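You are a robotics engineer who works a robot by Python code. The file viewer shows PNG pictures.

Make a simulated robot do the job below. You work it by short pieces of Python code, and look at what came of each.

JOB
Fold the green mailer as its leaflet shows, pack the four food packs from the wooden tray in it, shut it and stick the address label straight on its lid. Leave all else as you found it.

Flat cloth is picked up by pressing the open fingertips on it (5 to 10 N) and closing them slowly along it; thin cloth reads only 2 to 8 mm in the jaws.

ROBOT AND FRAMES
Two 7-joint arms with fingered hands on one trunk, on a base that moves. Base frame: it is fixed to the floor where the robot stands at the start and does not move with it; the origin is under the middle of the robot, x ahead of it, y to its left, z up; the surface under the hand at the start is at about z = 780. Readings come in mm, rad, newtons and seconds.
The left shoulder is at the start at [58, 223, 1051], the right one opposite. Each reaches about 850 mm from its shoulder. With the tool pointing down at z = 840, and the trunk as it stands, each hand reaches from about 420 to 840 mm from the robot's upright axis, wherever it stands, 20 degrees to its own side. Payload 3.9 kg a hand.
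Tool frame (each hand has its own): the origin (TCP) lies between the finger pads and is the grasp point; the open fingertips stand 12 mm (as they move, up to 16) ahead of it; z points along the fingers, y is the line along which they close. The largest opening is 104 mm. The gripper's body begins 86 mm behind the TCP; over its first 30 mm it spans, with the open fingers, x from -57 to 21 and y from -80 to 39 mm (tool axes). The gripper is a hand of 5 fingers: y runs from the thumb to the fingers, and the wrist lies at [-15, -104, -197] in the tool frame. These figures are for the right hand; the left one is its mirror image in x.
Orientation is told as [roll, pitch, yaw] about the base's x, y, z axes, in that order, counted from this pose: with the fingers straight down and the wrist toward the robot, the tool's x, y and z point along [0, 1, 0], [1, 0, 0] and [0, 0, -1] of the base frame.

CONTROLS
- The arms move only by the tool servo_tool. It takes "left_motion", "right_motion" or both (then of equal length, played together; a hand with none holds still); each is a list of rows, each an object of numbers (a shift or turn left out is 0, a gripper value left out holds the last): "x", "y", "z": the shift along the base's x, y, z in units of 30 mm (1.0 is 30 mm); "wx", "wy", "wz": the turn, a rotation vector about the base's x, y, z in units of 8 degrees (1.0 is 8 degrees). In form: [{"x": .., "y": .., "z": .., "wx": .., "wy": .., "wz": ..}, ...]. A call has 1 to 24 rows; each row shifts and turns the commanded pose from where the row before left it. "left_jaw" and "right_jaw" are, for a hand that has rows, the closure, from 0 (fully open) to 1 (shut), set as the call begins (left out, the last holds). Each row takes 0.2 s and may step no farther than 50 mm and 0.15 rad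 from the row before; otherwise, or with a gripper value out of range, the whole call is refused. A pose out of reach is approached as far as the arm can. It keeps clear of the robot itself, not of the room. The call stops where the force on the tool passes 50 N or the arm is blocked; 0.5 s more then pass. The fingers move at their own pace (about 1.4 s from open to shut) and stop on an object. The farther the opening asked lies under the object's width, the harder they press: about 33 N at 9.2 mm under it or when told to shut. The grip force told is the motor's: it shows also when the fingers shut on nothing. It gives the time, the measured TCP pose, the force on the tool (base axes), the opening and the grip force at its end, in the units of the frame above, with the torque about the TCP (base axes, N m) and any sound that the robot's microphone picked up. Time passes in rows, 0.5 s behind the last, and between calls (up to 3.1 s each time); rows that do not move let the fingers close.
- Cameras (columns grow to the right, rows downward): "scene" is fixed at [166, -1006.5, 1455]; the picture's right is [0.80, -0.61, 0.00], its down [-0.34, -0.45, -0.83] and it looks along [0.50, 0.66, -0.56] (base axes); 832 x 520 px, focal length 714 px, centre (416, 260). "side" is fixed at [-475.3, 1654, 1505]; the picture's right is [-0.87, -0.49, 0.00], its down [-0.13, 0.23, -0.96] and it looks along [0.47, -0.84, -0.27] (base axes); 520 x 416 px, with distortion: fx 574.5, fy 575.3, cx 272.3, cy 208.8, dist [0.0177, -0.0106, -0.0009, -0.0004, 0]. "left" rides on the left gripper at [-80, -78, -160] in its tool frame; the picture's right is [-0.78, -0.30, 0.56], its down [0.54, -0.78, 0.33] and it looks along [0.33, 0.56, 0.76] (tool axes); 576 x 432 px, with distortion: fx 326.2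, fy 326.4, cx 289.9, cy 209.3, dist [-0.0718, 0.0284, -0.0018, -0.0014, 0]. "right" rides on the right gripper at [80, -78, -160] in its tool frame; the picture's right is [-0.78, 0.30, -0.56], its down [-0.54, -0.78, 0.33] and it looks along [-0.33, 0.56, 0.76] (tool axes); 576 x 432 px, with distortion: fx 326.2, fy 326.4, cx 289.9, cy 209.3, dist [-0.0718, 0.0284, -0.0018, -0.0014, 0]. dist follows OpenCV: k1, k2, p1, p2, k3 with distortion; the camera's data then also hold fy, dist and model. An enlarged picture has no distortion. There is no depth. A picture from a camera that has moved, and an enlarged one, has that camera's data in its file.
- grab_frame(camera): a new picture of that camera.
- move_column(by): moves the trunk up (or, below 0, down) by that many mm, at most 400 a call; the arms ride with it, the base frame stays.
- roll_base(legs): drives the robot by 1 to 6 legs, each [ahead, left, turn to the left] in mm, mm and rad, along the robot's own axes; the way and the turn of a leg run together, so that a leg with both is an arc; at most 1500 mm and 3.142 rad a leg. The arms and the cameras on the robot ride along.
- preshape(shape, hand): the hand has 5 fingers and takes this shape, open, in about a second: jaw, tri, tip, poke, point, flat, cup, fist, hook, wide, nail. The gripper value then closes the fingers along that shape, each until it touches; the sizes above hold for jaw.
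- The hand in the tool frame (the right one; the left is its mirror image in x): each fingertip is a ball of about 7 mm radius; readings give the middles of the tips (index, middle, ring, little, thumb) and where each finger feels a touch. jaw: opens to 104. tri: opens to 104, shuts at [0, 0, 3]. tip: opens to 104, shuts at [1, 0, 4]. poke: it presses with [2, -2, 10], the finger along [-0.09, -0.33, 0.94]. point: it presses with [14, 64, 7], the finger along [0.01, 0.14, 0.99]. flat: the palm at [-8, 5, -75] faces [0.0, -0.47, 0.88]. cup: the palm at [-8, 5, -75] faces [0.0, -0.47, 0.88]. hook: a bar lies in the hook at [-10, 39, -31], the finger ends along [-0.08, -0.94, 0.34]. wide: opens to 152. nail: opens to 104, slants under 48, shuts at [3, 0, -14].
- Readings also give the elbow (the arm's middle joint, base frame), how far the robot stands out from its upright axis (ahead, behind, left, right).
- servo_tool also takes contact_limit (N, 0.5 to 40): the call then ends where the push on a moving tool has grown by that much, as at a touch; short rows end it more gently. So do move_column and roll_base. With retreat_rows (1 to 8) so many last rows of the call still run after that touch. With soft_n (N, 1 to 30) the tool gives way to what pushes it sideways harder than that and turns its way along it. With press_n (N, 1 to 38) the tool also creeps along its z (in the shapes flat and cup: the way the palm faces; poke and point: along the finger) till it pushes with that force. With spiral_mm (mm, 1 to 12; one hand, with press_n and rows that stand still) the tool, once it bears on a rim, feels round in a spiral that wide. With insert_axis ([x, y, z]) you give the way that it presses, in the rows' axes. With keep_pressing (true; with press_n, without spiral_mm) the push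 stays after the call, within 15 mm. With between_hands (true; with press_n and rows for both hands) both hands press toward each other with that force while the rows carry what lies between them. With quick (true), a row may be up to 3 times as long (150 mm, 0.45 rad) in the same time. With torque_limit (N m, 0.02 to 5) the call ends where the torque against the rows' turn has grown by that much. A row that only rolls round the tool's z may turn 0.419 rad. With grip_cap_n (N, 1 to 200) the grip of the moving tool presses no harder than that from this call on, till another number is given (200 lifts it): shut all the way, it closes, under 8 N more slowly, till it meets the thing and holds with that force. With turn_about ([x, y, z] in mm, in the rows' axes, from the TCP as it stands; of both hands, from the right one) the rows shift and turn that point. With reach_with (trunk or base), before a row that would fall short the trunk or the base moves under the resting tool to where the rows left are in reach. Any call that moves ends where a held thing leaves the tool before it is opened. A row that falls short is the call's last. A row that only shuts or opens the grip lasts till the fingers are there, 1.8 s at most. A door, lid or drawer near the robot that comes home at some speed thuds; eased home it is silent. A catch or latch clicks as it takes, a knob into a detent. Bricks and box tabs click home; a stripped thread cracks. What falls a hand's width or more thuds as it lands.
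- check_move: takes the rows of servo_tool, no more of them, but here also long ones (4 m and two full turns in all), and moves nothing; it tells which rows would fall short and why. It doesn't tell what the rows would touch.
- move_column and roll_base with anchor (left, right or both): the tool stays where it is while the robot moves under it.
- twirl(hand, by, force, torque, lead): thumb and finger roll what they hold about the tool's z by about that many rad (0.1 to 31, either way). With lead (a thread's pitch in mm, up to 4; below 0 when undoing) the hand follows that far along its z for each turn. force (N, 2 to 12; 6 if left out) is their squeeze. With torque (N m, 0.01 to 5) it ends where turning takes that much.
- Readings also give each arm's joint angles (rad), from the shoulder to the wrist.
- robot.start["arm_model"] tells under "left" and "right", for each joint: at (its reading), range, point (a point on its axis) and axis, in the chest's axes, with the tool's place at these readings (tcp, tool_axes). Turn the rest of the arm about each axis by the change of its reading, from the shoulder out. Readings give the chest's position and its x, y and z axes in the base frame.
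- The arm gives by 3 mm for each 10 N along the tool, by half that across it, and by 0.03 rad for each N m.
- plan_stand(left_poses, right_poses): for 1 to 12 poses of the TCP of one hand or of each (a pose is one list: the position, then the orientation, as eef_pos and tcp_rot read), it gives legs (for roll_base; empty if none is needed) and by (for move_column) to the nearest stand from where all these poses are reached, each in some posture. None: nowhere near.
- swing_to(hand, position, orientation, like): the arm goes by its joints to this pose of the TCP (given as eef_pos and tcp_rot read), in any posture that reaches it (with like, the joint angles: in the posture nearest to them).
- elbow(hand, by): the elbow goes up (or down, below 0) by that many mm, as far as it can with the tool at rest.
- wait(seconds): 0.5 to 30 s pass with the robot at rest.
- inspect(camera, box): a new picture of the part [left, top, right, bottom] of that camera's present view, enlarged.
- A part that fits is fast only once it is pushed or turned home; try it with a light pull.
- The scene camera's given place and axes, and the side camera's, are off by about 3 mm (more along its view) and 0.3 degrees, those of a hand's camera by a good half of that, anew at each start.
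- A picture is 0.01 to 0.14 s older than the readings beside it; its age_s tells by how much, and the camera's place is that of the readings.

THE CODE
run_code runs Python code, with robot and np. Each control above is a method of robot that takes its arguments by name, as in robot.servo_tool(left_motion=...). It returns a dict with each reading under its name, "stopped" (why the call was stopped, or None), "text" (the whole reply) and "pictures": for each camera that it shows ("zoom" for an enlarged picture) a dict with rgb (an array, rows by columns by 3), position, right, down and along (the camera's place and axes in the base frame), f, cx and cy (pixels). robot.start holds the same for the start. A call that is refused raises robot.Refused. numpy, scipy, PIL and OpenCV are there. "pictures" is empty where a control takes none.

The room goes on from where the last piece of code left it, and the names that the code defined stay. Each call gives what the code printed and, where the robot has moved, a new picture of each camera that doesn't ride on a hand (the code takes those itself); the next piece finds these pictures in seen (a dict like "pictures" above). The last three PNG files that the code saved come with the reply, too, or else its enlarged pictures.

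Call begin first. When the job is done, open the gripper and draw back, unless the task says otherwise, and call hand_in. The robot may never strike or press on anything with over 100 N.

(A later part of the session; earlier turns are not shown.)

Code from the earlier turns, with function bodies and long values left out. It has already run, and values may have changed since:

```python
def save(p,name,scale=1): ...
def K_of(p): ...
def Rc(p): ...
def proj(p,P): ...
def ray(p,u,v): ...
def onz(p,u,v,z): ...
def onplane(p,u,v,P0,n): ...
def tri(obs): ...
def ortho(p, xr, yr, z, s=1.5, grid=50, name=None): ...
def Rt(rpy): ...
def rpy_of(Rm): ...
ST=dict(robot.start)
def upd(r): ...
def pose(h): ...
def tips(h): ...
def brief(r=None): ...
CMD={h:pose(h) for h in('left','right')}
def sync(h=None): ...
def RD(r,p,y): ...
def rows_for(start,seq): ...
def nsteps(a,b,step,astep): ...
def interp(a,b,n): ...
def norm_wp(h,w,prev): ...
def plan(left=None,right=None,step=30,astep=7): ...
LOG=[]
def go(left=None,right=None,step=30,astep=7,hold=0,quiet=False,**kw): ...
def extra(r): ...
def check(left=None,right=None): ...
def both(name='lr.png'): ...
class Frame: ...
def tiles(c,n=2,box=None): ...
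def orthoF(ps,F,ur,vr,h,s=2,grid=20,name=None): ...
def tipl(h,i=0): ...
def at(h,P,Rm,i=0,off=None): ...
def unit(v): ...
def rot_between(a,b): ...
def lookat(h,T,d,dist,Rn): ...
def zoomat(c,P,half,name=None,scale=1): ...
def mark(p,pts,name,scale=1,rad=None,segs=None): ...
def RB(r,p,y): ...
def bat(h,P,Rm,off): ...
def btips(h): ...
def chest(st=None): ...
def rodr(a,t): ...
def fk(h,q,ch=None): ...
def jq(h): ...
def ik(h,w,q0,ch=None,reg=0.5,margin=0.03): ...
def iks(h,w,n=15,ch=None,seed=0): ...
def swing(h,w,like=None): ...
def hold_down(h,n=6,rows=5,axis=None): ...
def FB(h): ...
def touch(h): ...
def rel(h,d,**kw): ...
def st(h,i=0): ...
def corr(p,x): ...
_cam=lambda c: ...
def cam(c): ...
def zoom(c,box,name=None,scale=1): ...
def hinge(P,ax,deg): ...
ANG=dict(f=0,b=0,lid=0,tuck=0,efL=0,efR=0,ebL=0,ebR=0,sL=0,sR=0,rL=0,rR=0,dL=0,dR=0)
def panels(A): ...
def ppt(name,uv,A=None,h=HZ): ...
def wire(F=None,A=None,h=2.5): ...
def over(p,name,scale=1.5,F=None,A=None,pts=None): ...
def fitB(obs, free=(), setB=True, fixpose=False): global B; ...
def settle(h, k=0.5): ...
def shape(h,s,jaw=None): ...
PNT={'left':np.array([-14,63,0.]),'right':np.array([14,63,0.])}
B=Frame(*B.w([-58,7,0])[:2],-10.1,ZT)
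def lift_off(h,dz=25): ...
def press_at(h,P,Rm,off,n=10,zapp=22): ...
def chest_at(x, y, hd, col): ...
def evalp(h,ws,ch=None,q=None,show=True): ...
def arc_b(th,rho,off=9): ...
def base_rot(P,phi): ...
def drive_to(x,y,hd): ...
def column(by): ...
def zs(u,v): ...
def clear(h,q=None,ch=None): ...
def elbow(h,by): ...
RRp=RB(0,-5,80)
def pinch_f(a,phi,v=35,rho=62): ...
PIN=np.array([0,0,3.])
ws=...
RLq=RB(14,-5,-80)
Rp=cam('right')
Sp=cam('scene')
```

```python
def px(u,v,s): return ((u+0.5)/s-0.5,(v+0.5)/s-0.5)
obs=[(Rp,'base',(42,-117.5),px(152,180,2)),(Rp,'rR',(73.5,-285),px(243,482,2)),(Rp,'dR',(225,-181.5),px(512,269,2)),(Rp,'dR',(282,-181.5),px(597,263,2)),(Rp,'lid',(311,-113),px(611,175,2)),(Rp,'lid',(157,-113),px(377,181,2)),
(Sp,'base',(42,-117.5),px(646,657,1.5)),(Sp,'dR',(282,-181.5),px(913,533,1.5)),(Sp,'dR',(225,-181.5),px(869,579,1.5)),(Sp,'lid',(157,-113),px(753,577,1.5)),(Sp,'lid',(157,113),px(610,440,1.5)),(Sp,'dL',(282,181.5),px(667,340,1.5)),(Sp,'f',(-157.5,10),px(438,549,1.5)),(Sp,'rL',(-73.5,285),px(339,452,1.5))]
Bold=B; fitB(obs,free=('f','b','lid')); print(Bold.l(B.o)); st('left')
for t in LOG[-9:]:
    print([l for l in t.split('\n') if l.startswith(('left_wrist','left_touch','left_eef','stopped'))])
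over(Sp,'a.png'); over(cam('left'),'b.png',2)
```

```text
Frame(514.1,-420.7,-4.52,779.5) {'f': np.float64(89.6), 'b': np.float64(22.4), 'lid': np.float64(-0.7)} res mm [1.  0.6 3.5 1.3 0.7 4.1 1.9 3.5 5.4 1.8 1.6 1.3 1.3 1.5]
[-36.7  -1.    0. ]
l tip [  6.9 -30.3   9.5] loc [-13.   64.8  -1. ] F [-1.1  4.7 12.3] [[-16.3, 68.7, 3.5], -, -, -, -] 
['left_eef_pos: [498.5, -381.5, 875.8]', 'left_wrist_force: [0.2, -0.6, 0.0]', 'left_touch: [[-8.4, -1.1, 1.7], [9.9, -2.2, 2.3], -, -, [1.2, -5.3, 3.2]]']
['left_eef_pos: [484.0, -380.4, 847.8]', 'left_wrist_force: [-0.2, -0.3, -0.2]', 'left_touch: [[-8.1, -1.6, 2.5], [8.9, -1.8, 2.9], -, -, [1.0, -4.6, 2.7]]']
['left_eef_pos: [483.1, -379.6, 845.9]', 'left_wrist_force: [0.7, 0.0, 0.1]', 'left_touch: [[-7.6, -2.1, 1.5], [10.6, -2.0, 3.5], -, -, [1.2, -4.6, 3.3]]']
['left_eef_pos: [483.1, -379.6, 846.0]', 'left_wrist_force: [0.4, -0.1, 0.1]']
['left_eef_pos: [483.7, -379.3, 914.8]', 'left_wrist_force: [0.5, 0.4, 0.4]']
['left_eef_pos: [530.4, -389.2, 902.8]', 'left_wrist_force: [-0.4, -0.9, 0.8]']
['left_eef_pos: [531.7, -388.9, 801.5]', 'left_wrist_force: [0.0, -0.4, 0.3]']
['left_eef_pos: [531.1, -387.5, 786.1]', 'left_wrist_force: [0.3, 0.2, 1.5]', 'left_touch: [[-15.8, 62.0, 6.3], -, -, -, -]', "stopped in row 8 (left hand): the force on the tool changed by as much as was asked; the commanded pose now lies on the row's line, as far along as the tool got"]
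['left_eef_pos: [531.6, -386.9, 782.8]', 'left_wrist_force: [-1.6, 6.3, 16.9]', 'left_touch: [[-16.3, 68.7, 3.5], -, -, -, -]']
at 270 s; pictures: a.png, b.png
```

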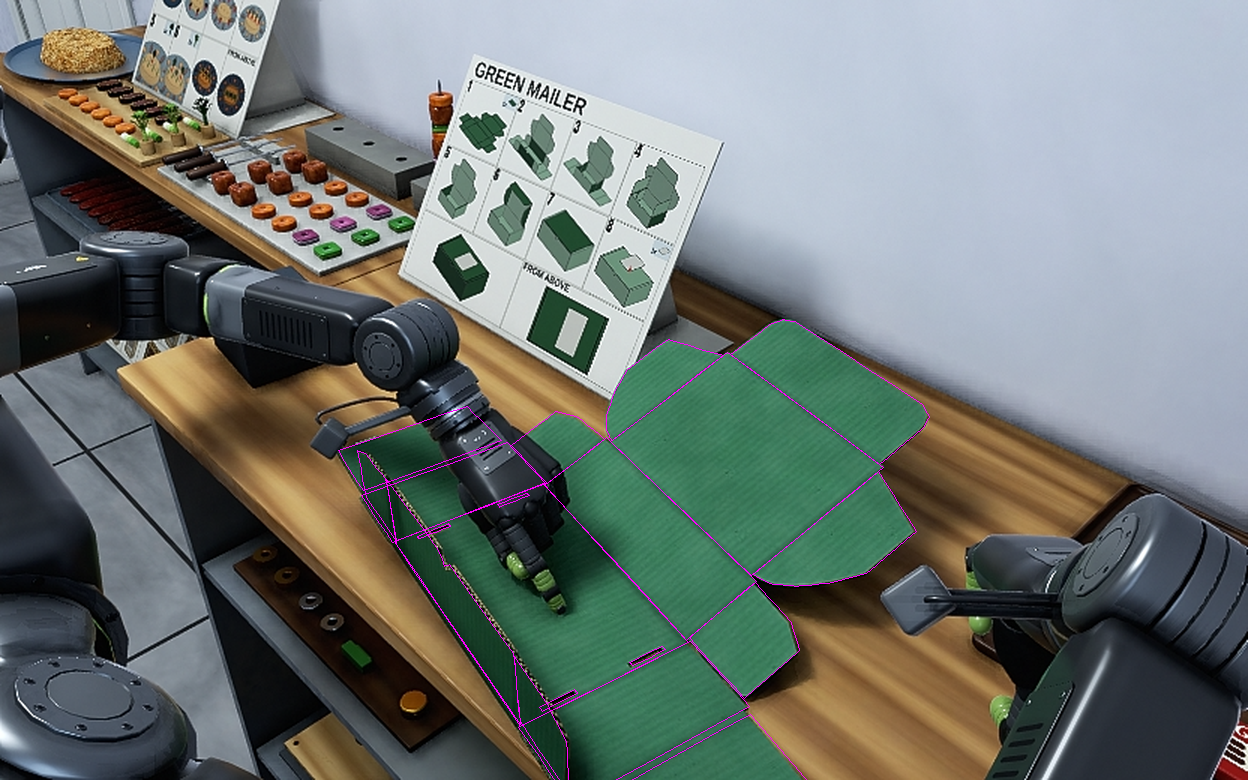

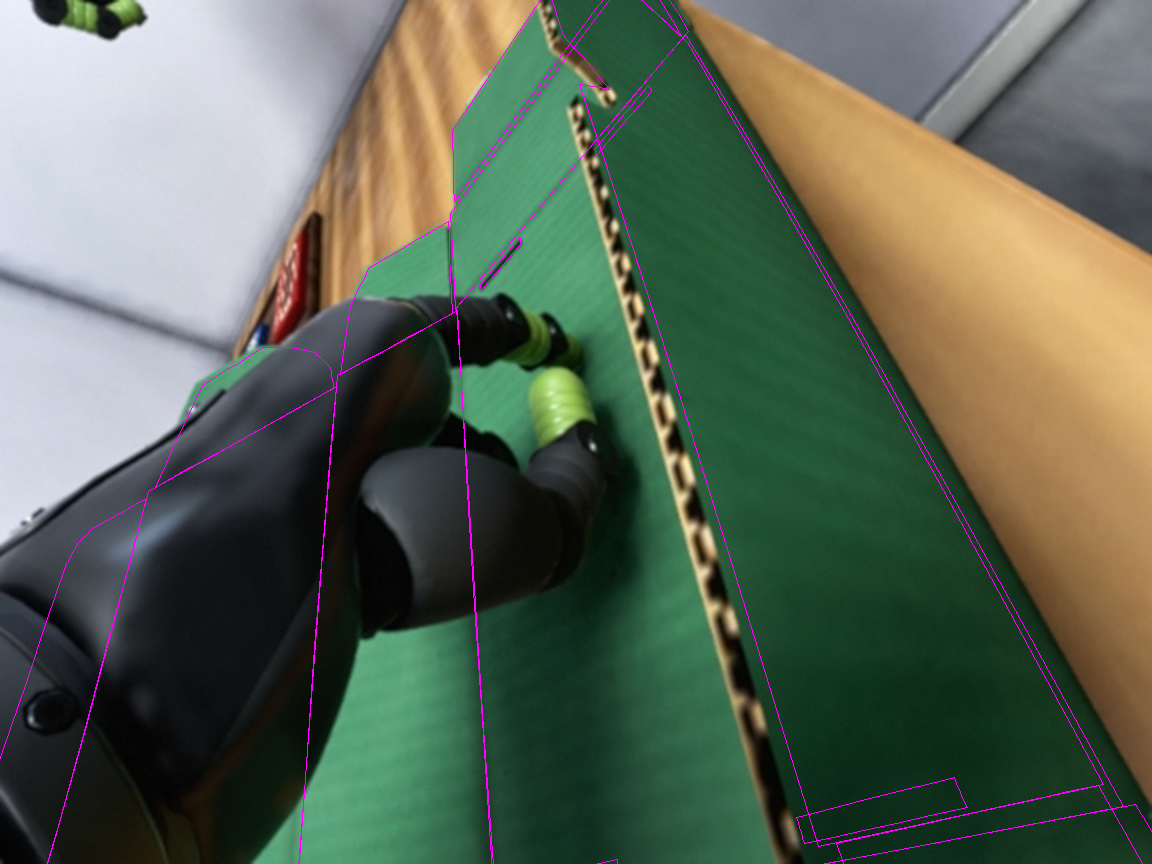

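```python
ANG['f']=91
hold_down('left',2,rows=8,axis=[0,0,-1])
pl=CMD['left'][0].copy()
r=go(left=(pl+B.R@np.array([-36,-5,0]),CMD['left'][1]),step=6,hold=1,press_n=2,insert_axis=[0,0,-1],keep_pressing=True,quiet=True); sync('left'); st('left')
hold_down('left',18,rows=7,axis=[0,0,-1])
THN=tipl('right',4)
def ori_b(th):
    return RB(0,np.interp(th,[20,60,90,115],[-28,-25,-15,0]),np.interp(th,[20,60,90,115],[58,95,108,112]))
ws=[bat('right',arc_b(21.5,188,16)+[0,-205,0],ori_b(20),THN),bat('right',arc_b(21.5,188,16)+[0,-168,0],ori_b(20),THN)]+[bat('right',arc_b(th,188)+[0,-168,0],ori_b(th),THN) for th in (30,45,60,75,90,105,115)]
print(check(right=ws)); evalp('right',ws,q=jq('right'))
over(cam('scene'),'a.png')
```

```text
hold left [  4.7 -26.7   8.6] [0.2, -0.87, 6.28] left_mean force: [0.2, -0.87, 6.28] | left_still pressing with: 2 | left_touch: [[-18.5, 63.3, 6.3], -, -, -, -] | right_mean force: [-0.13, 0.14, 0.05]
l tip [-29.2 -34.1   8.9] loc [-13.5  62.9   0.6] F [ 0.2 -0.4  2. ] [[-16.2, 64.4, 5.2], -, -, -, -] 
hold left [-30.9 -36.3   8.6] [-0.02, 5.22, 13.57] left_mean force: [-0.02, 5.22, 13.57] | left_still pressing with: 18 | left_touch: [[-18.6, 69.2, 3.8], -, -, -, -] | right_mean force: [0.14, 0.01, 0.14]
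every row is in reach
right fingertips at the last pose, as now bent (base frame): [[491.0, -529.0, 956.0], [511.0, -560.0, 989.0], [527.0, -558.0, 997.0], [539.0, -555.0, 1004.0], [510.0, -588.0, 956.0]]
   r err 0.0 marg 1.0 [1.11, 0.64, -0.57, 1.03, 1.71, -0.99, -0.97] elb [ 382. -807.  916.] wr [ 680. -776.  962.]
   r err 0.0 marg 0.99 [1.12, 0.59, -0.61, 1.07, 1.66, -0.94, -0.9] elb [ 389. -793.  913.] wr [ 683. -739.  962.]
   r err 0.0 marg 0.88 [1.2, 0.59, -0.6, 1.03, 1.73, -1.12, -0.99] elb [ 400. -792.  932.] wr [ 692. -748.  996.]
   r err 0.0 marg 0.63 [1.29, 0.58, -0.6, 0.99, 1.82, -1.38, -1.09] elb [ 411. -789.  955.] wr [ 700. -752. 1040.]
   r err 0.0 marg 0.41 [1.35, 0.58, -0.61, 1.01, 1.91, -1.59, -1.14] elb [ 417. -788.  970.] wr [ 698. -746. 1074.]
   r err 0.0 marg 0.34 [1.34, 0.64, -0.62, 1.21, 1.93, -1.67, -1.04] elb [ 408. -804.  973.] wr [ 669. -728. 1107.]
   r err 0.0 marg 0.29 [1.32, 0.7, -0.63, 1.42, 1.97, -1.72, -0.96] elb [ 398. -820.  971.] wr [ 632. -706. 1127.]
   r err 0.0 marg 0.28 [1.31, 0.76, -0.67, 1.68, 1.93, -1.72, -0.82] elb [ 386. -836.  972.] wr [ 580. -675. 1139.]
   r err 0.0 marg 0.28 [1.29, 0.79, -0.7, 1.83, 1.9, -1.73, -0.75] elb [ 379. -844.  971.] wr [ 546. -654. 1138.]
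at 276 s; pictures: scene, side, a.png
```

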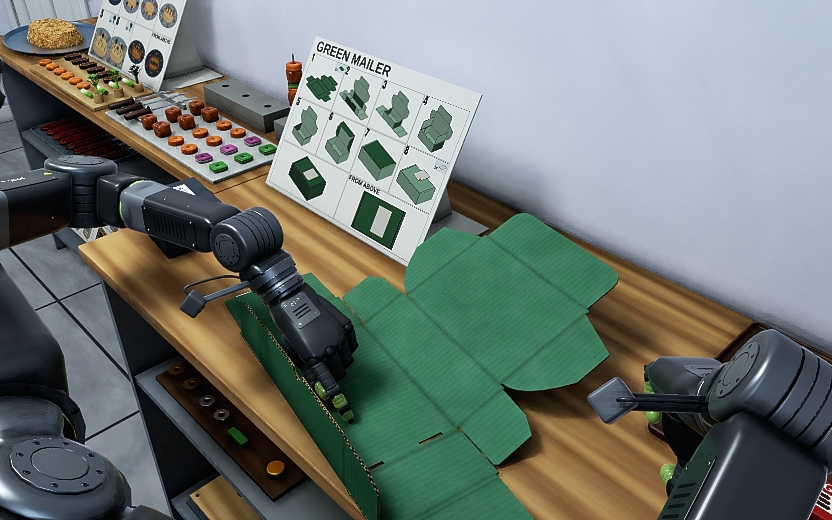

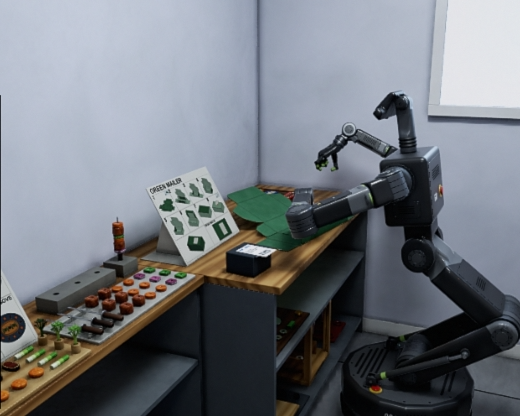

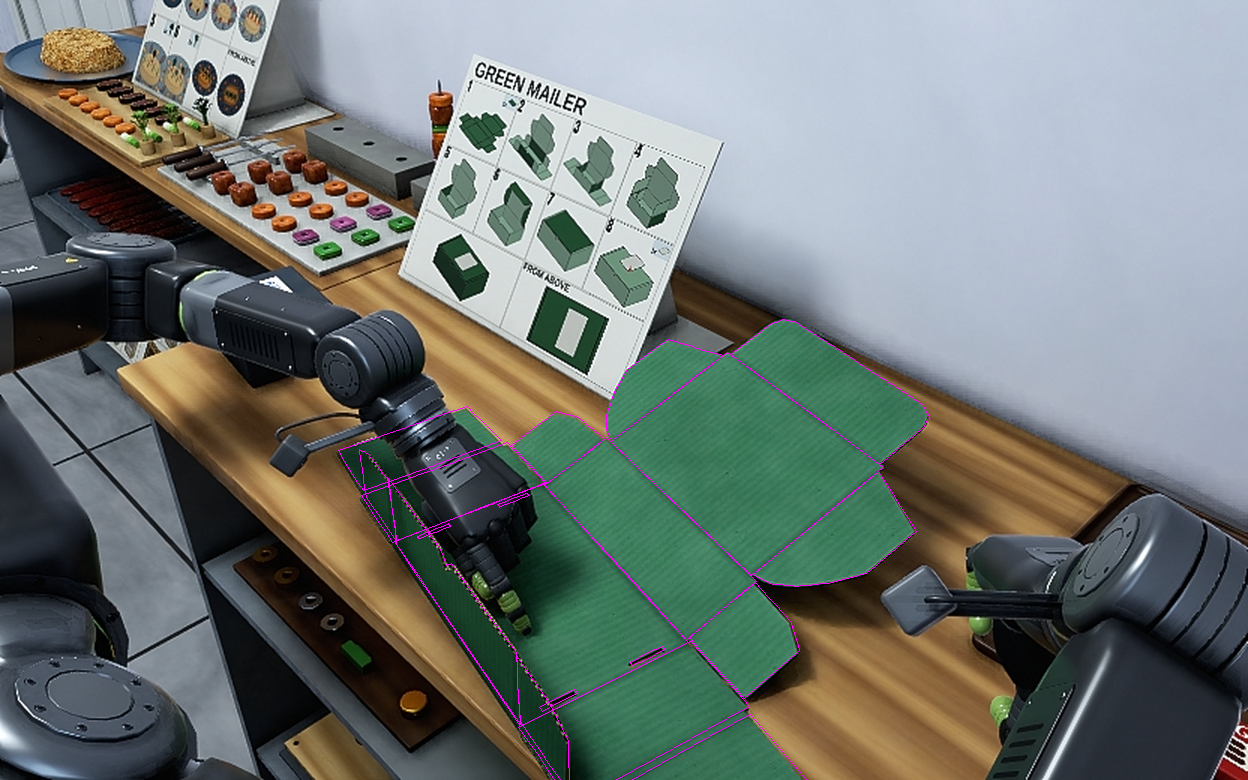

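```python
def ori_b(th):
    return RB(0,np.interp(th,[20,60,90,115],[-42,-30,-15,0]),np.interp(th,[20,60,90,115],[62,95,110,114]))
go(right=bat('right',arc_b(21.5,188,14)+[0,-250,25],ori_b(20),THN),quiet=True); settle('right'); print(clear('right'))
go(right=[bat('right',arc_b(21.5,188,14)+[0,-205,0],ori_b(20),THN),bat('right',arc_b(21.5,188,14)+[0,-168,0],ori_b(20),THN)],step=8,quiet=True); st('right',4); print(clear('right'))
zoomat('right',B.w(arc_b(21.5,188,0)+[0,-170,0]),150,'a.png',1.5)
for th in (26,35,48,60):
    go(right=bat('right',arc_b(th,188)+[0,-167,0],ori_b(th),THN),step=10,astep=4,hold=2,quiet=True); print(th,end=' '); st('right',4)
    if ST['stopped'] or np.linalg.norm(FB('right'))>6: break
zoomat('right',B.w(arc_b(th,188,0)+[0,-170,0]),200,'b.png',1.5)
```

```text
{'label': 687, 'table': 76, 'leaflet': 570, 'wall': 174}
r tip [ 259.9 -167.8   57.9] loc [  1.  -31.1 -14. ] F [-0.1 -1.2 -0.3]  
{'label': 687, 'table': 52, 'leaflet': 485, 'wall': 255}
26 r tip [ 253.1 -165.9   76.2] loc [  1.  -31.1 -14. ] F [ 0.1 -0.1 -0.2]  
35 r tip [ 240.9 -167.8  101.8] loc [ -0.1 -32.1 -14. ] F [ 0.3 -0.1 -0.5] [-, -, -, -, [4.6, -29.1, -19.3]] 
48 r tip [ 212.  -165.8  135.4] loc [  0.7 -31.7 -13.9] F [ 0.6 -0.1 -0.8] [-, -, -, -, [5.1, -28.5, -18.2]] 
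60 r tip [ 181.3 -166.5  160. ] loc [  0.8 -32.  -14.1] F [ 0.8 -0.4 -0.6] [-, [-11.4, -1.0, -23.2], -, -, [6.2, -29.6, -16.3]]
at 288 s; pictures: scene, side, a.png, b.png
```

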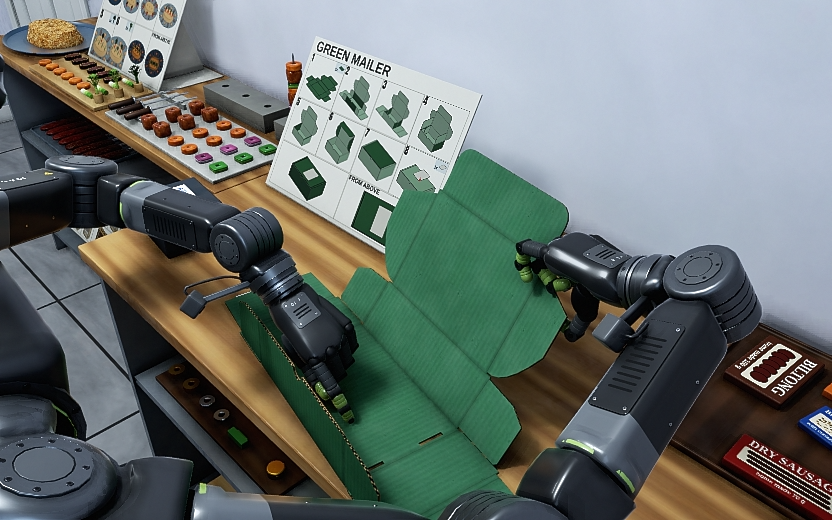

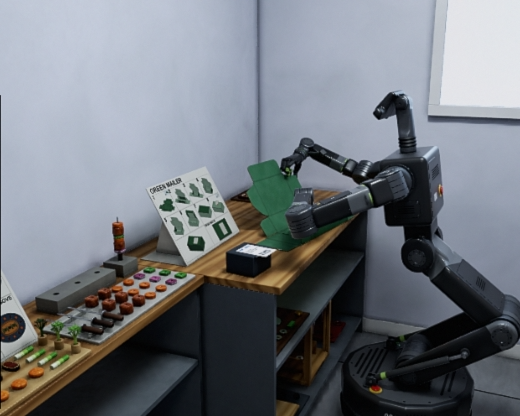

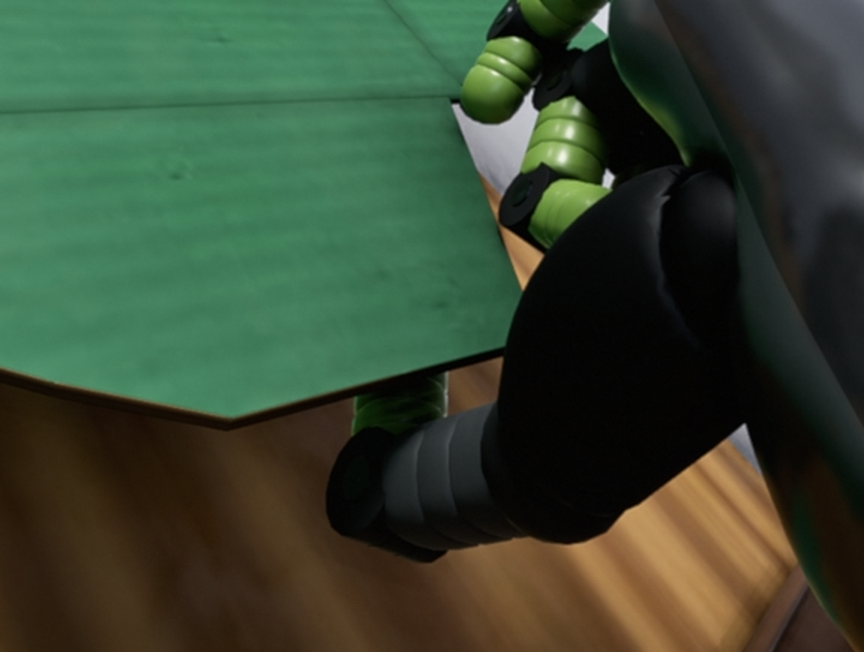

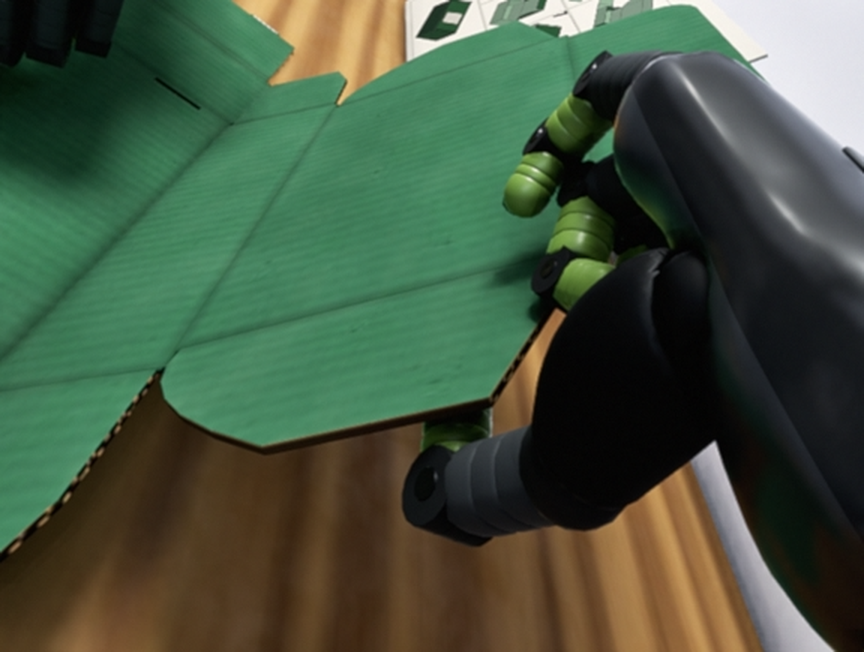

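```python
def ori_b(th):
    return RB(0,np.interp(th,[20,60,90,115],[-42,-33,-15,0]),np.interp(th,[20,60,90,115],[62,100,120,124]))
for th in (66,78,90,102,112):
    go(right=bat('right',arc_b(th,176)+[0,-166,0],ori_b(th),THN),step=10,astep=4,hold=2,quiet=True); print(th,end=' '); st('right',4)
    if ST['stopped'] or np.linalg.norm(FB('right'))>6: break
st('left')
ANG.update(b=100,lid=12,dR=12)
Sp=cam('scene'); over(Sp,'a.png'); over(zoom('side',[200,120,400,280]),'b.png',2); both()
```

```text
66 r tip [ 161.  -167.3  160. ] loc [  0.2 -32.4 -13.9] F [ 3.8 -1.   4.2] [-, [-15.3, -3.2, -34.1], [-26.2, 11.2, -29.7], -, [4.6, -28.7, -12.6]] 
78 r tip [ 123.6 -168.3  176.3] loc [  2.4 -32.2 -14.7] F [ 4.1 -5.3  9.1] [-, -, [-29.0, 8.8, -29.8], -, [7.8, -28.5, -6.9]] 
l tip [-28.6 -37.1   8.4] loc [-13.8  61.9   0.2] F [ 0.   1.8 18.7] [[-18.2, 66.8, 5.3], -, -, -, -]
at 291 s; pictures: scene, side, a.png, b.png, lr.png
```

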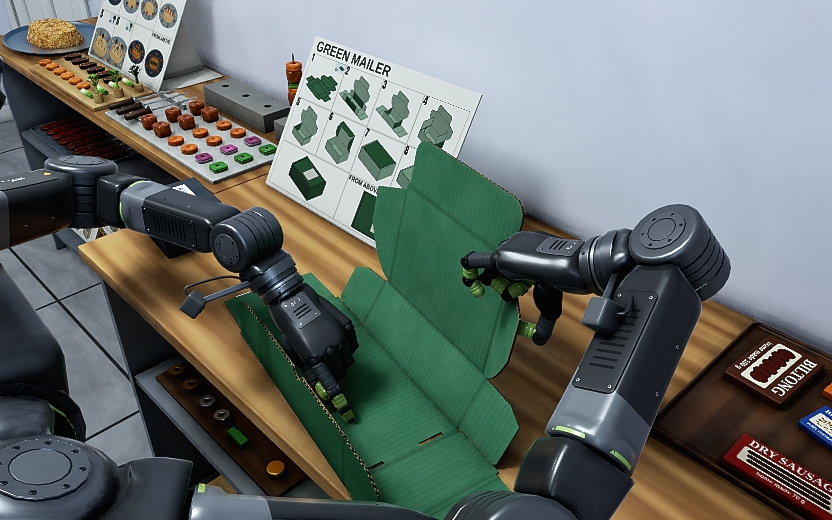

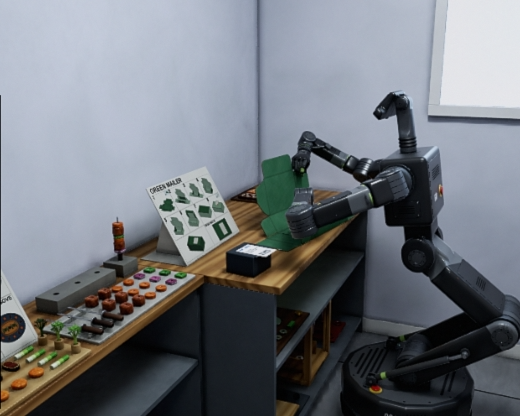

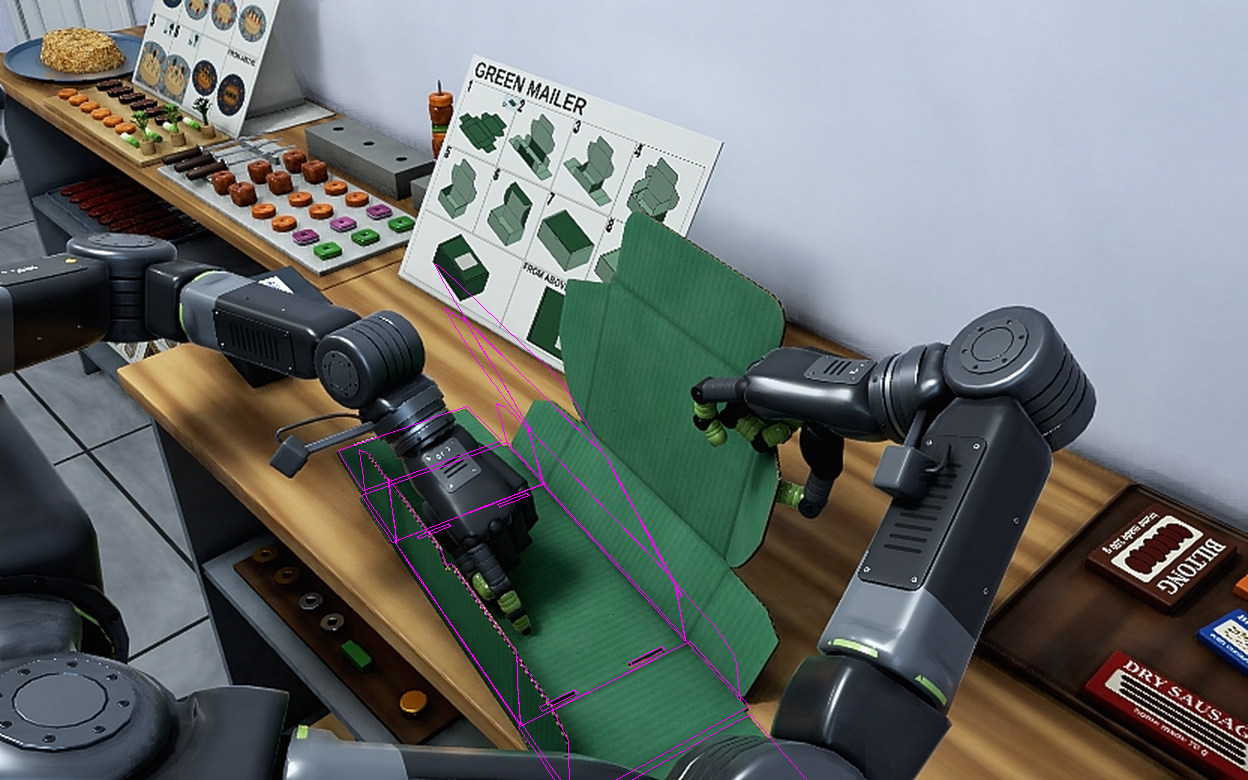

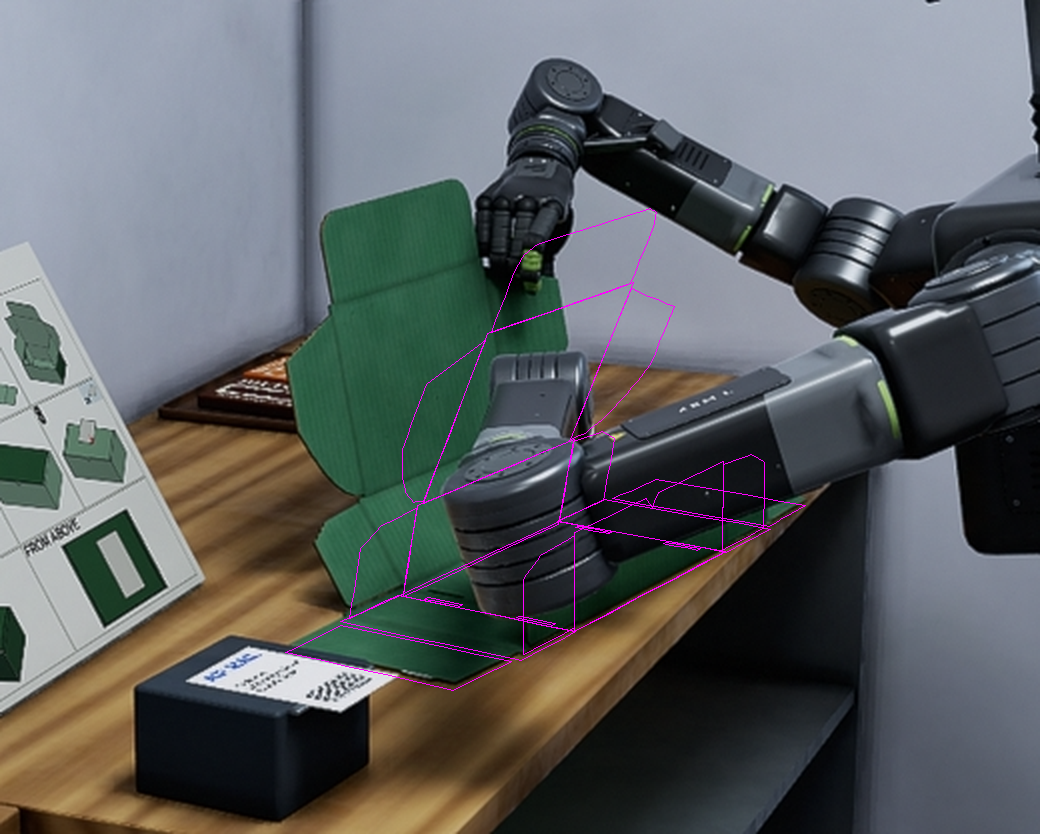

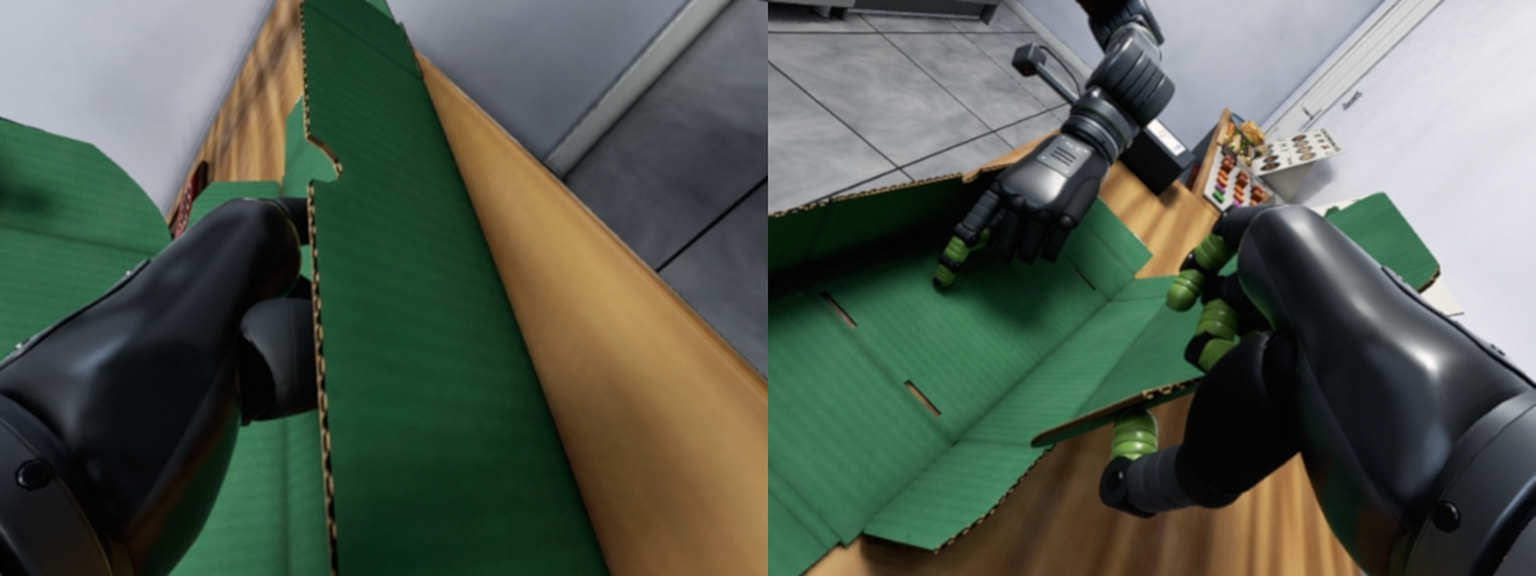

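```python
def ori_b(th):
    return RB(np.interp(th,[60,78,115],[-10,-25,-45]),np.interp(th,[20,60,90,115],[-42,-33,-20,-10]),np.interp(th,[20,60,90,115],[62,95,105,105]))
ws=[bat('right',arc_b(th,186)+[0,-163,0],ori_b(th),THN) for th in (78,90,102,115)]
print(check(right=ws)); evalp('right',ws,q=jq('right'))
go(right=(CMD['right'][0]+[0,0,9],CMD['right'][1]),hold=1,quiet=True); st('right',4)
for th in (78,88,98):
    go(right=bat('right',arc_b(th,186)+[0,-163,0],ori_b(th),THN),step=10,astep=4,hold=2,quiet=True); print(th,end=' '); st('right',4)
    if ST['stopped'] or np.linalg.norm(FB('right'))>5: break
ANG.update(b=85,lid=15,dR=15)
Sp=cam('scene'); over(Sp,'a.png'); over(zoom('side',[200,120,400,280]),'b.png',2); both()
```

```text
every row is in reach
right fingertips at the last pose, as now bent (base frame): [[499.0, -523.0, 965.0], [490.0, -565.0, 989.0], [496.0, -570.0, 1005.0], [500.0, -572.0, 1018.0], [509.0, -584.0, 953.0]]
   r err 0.0 marg 0.74 [1.04, 0.78, -0.41, 1.66, 1.82, -1.26, -1.09] elb [ 351. -849.  921.] wr [ 581. -739. 1086.]
   r err 0.0 marg 0.64 [0.97, 0.86, -0.37, 1.88, 1.77, -1.22, -1.07] elb [ 329. -870.  921.] wr [ 531. -728. 1096.]
   r err 0.0 marg 0.4 [0.85, 0.96, -0.32, 2.12, 1.66, -1.12, -0.99] elb [ 298. -893.  922.] wr [ 472. -715. 1094.]
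   r err 0.0 marg 0.16 [0.69, 1.05, -0.24, 2.35, 1.5, -1.02, -0.93] elb [ 262. -913.  923.] wr [ 411. -700. 1079.]
r tip [ 124.9 -166.   180.1] loc [  1.2 -32.4 -14. ] F [ 1.8 -1.3  0.3] [-, -, [-27.1, -0.2, -27.5], -, [7.4, -26.9, -7.4]] 
78 r tip [ 125.1 -163.5  182.7] loc [  1.1 -31.3 -14.3] F [ 0.8 -1.6 -0.1] [-, -, -, -, [4.7, -27.1, -16.3]] 
88 r tip [  93.9 -161.5  187.3] loc [  1.3 -31.4 -13.6] F [ 1.1 -1.1 -0.2] [-, -, -, -, [5.4, -26.4, -15.7]] 
98 r tip [  60.5 -161.5  186.9] loc [  1.  -30.9 -14.5] F [ 0.9 -1.2 -0.1] [-, -, -, -, [6.0, -27.0, -15.9]]
at 297 s; pictures: scene, side, a.png, b.png, lr.png
```

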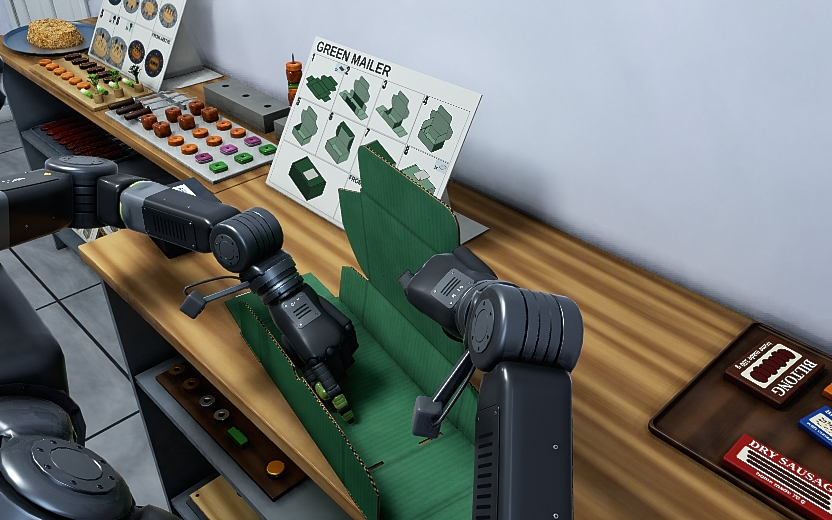

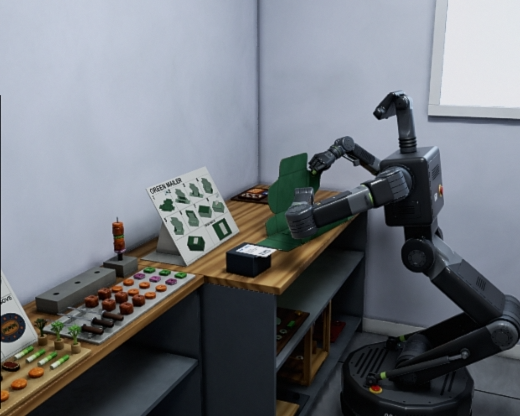

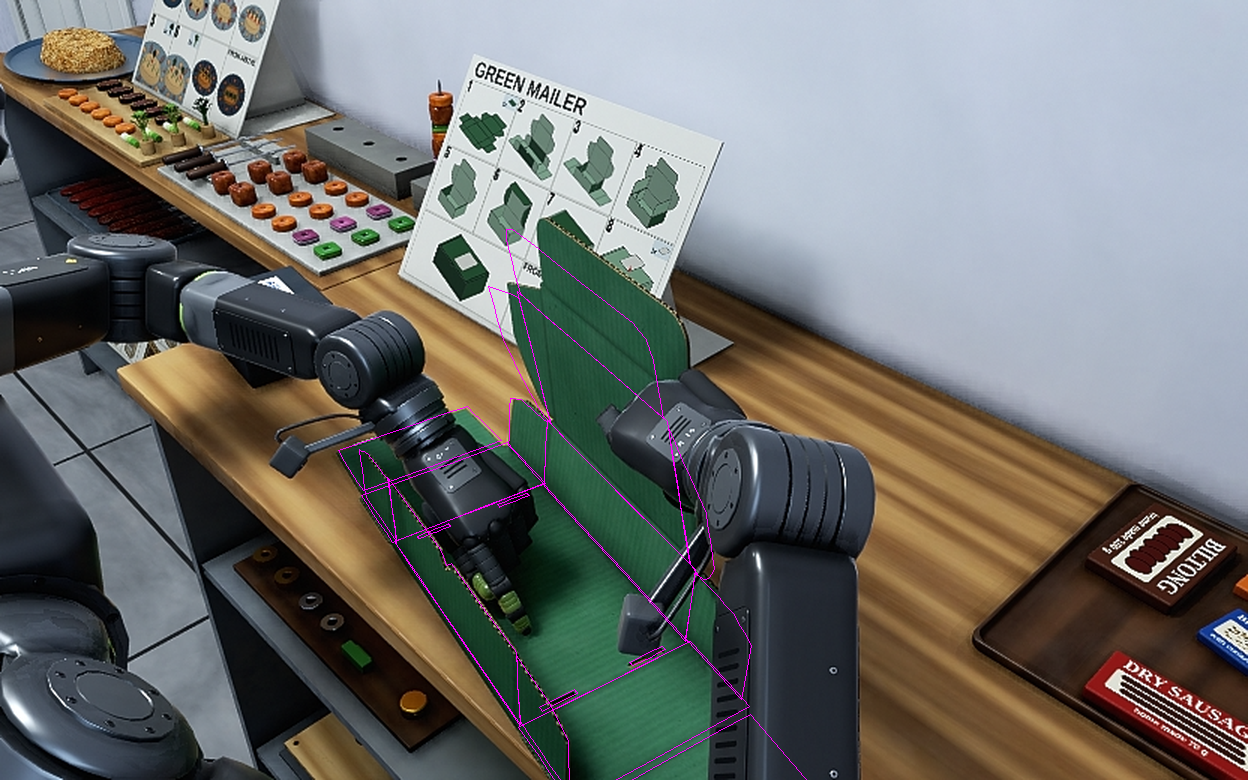

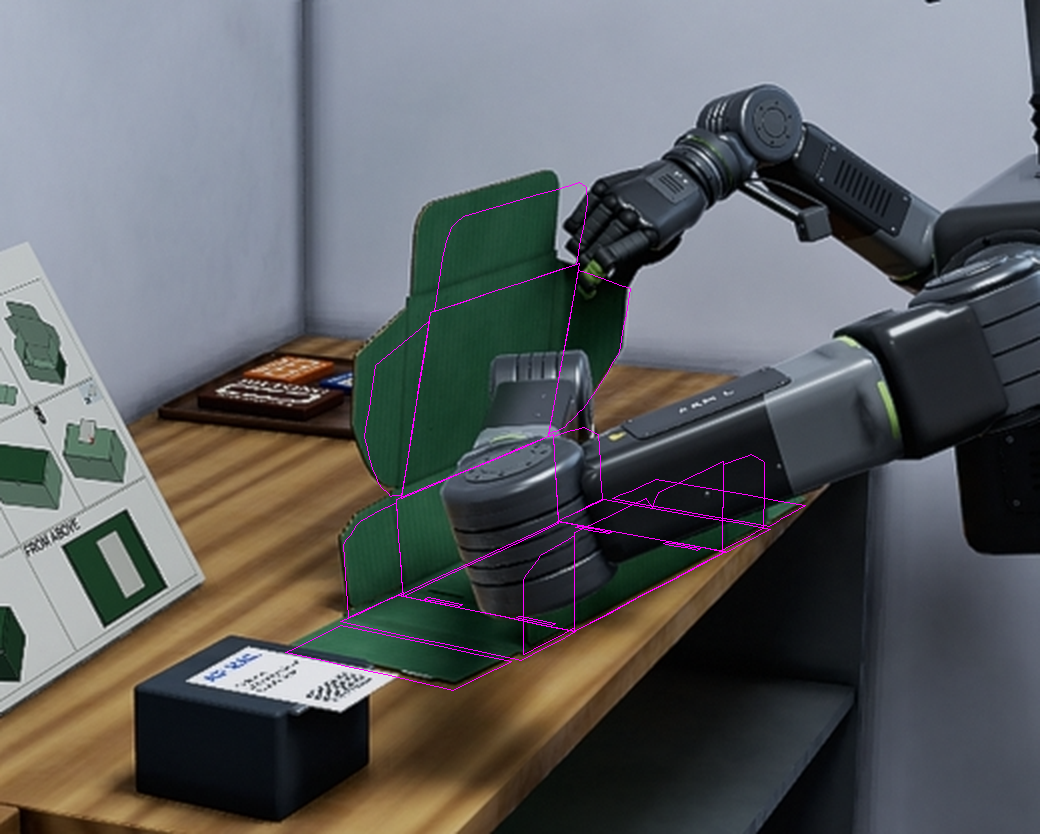

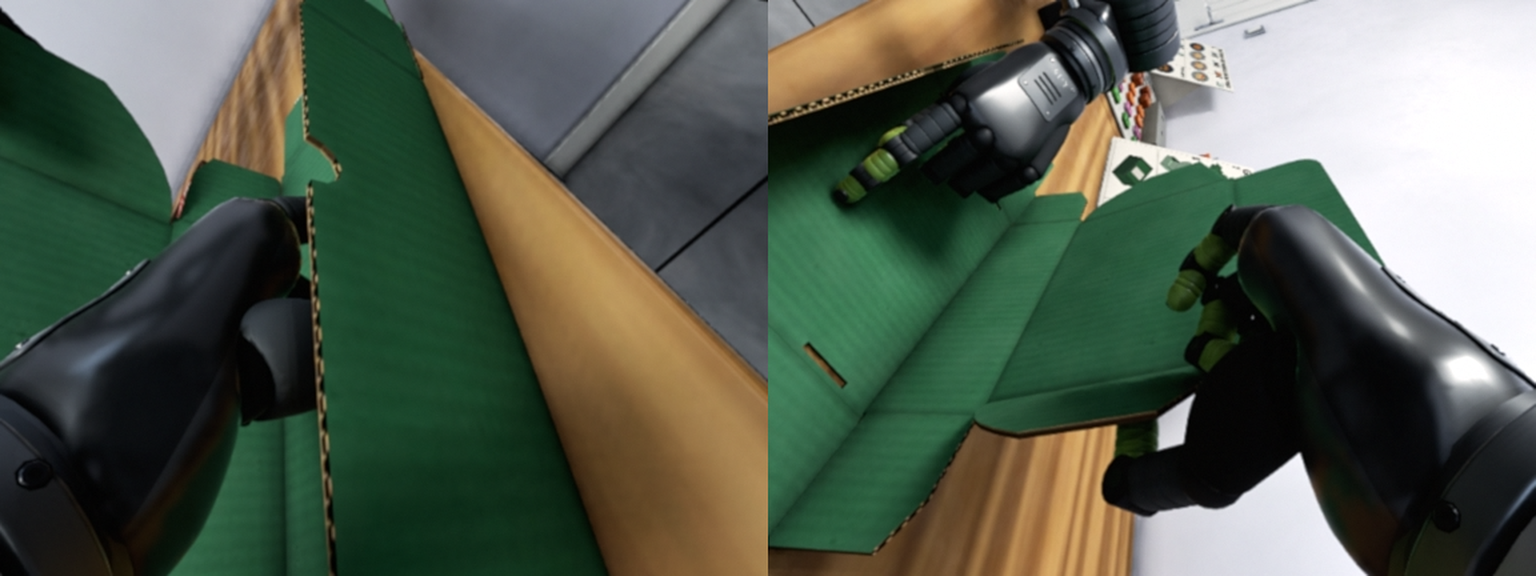

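```python
def ori_b(th):
    return RB(np.interp(th,[60,78,98,118],[-10,-25,-36,-40]),np.interp(th,[20,60,90,115],[-42,-33,-20,-10]),np.interp(th,[20,60,90,118],[62,95,105,115]))
for th in (108,117):
    go(right=bat('right',arc_b(th,186)+[0,-157,0],ori_b(th),THN),step=10,astep=4,hold=2,quiet=True); print(th,end=' '); st('right',4)
    if ST['stopped'] or np.linalg.norm(FB('right'))>5: break
st('left')
ANG.update(b=100,lid=12,dR=33)
Sp=cam('scene'); over(Sp,'a.png'); over(zoom('side',[200,120,400,280]),'b.png',2); over(cam('right'),'c.png',2)
```

```text
108 r tip [  28.6 -157.1  181.2] loc [  0.9 -31.3 -14.1] F [ 1.1 -1.9 -0.5] [-, -, -, -, [5.9, -26.6, -10.0]] 
117 r tip [   1.3 -157.7  172. ] loc [  1.6 -32.4 -14.2] F [ 0.9 -1.   0.6] [-, -, -, -, [7.4, -26.6, -7.5]] 
l tip [-29.9 -35.2   8.4] loc [-13.2  61.8  -0.3] F [ 0.6  1.  18.4] [[-17.6, 65.8, 5.2], -, -, -, -]
at 301 s; pictures: scene, side, a.png, b.png, c.png
```

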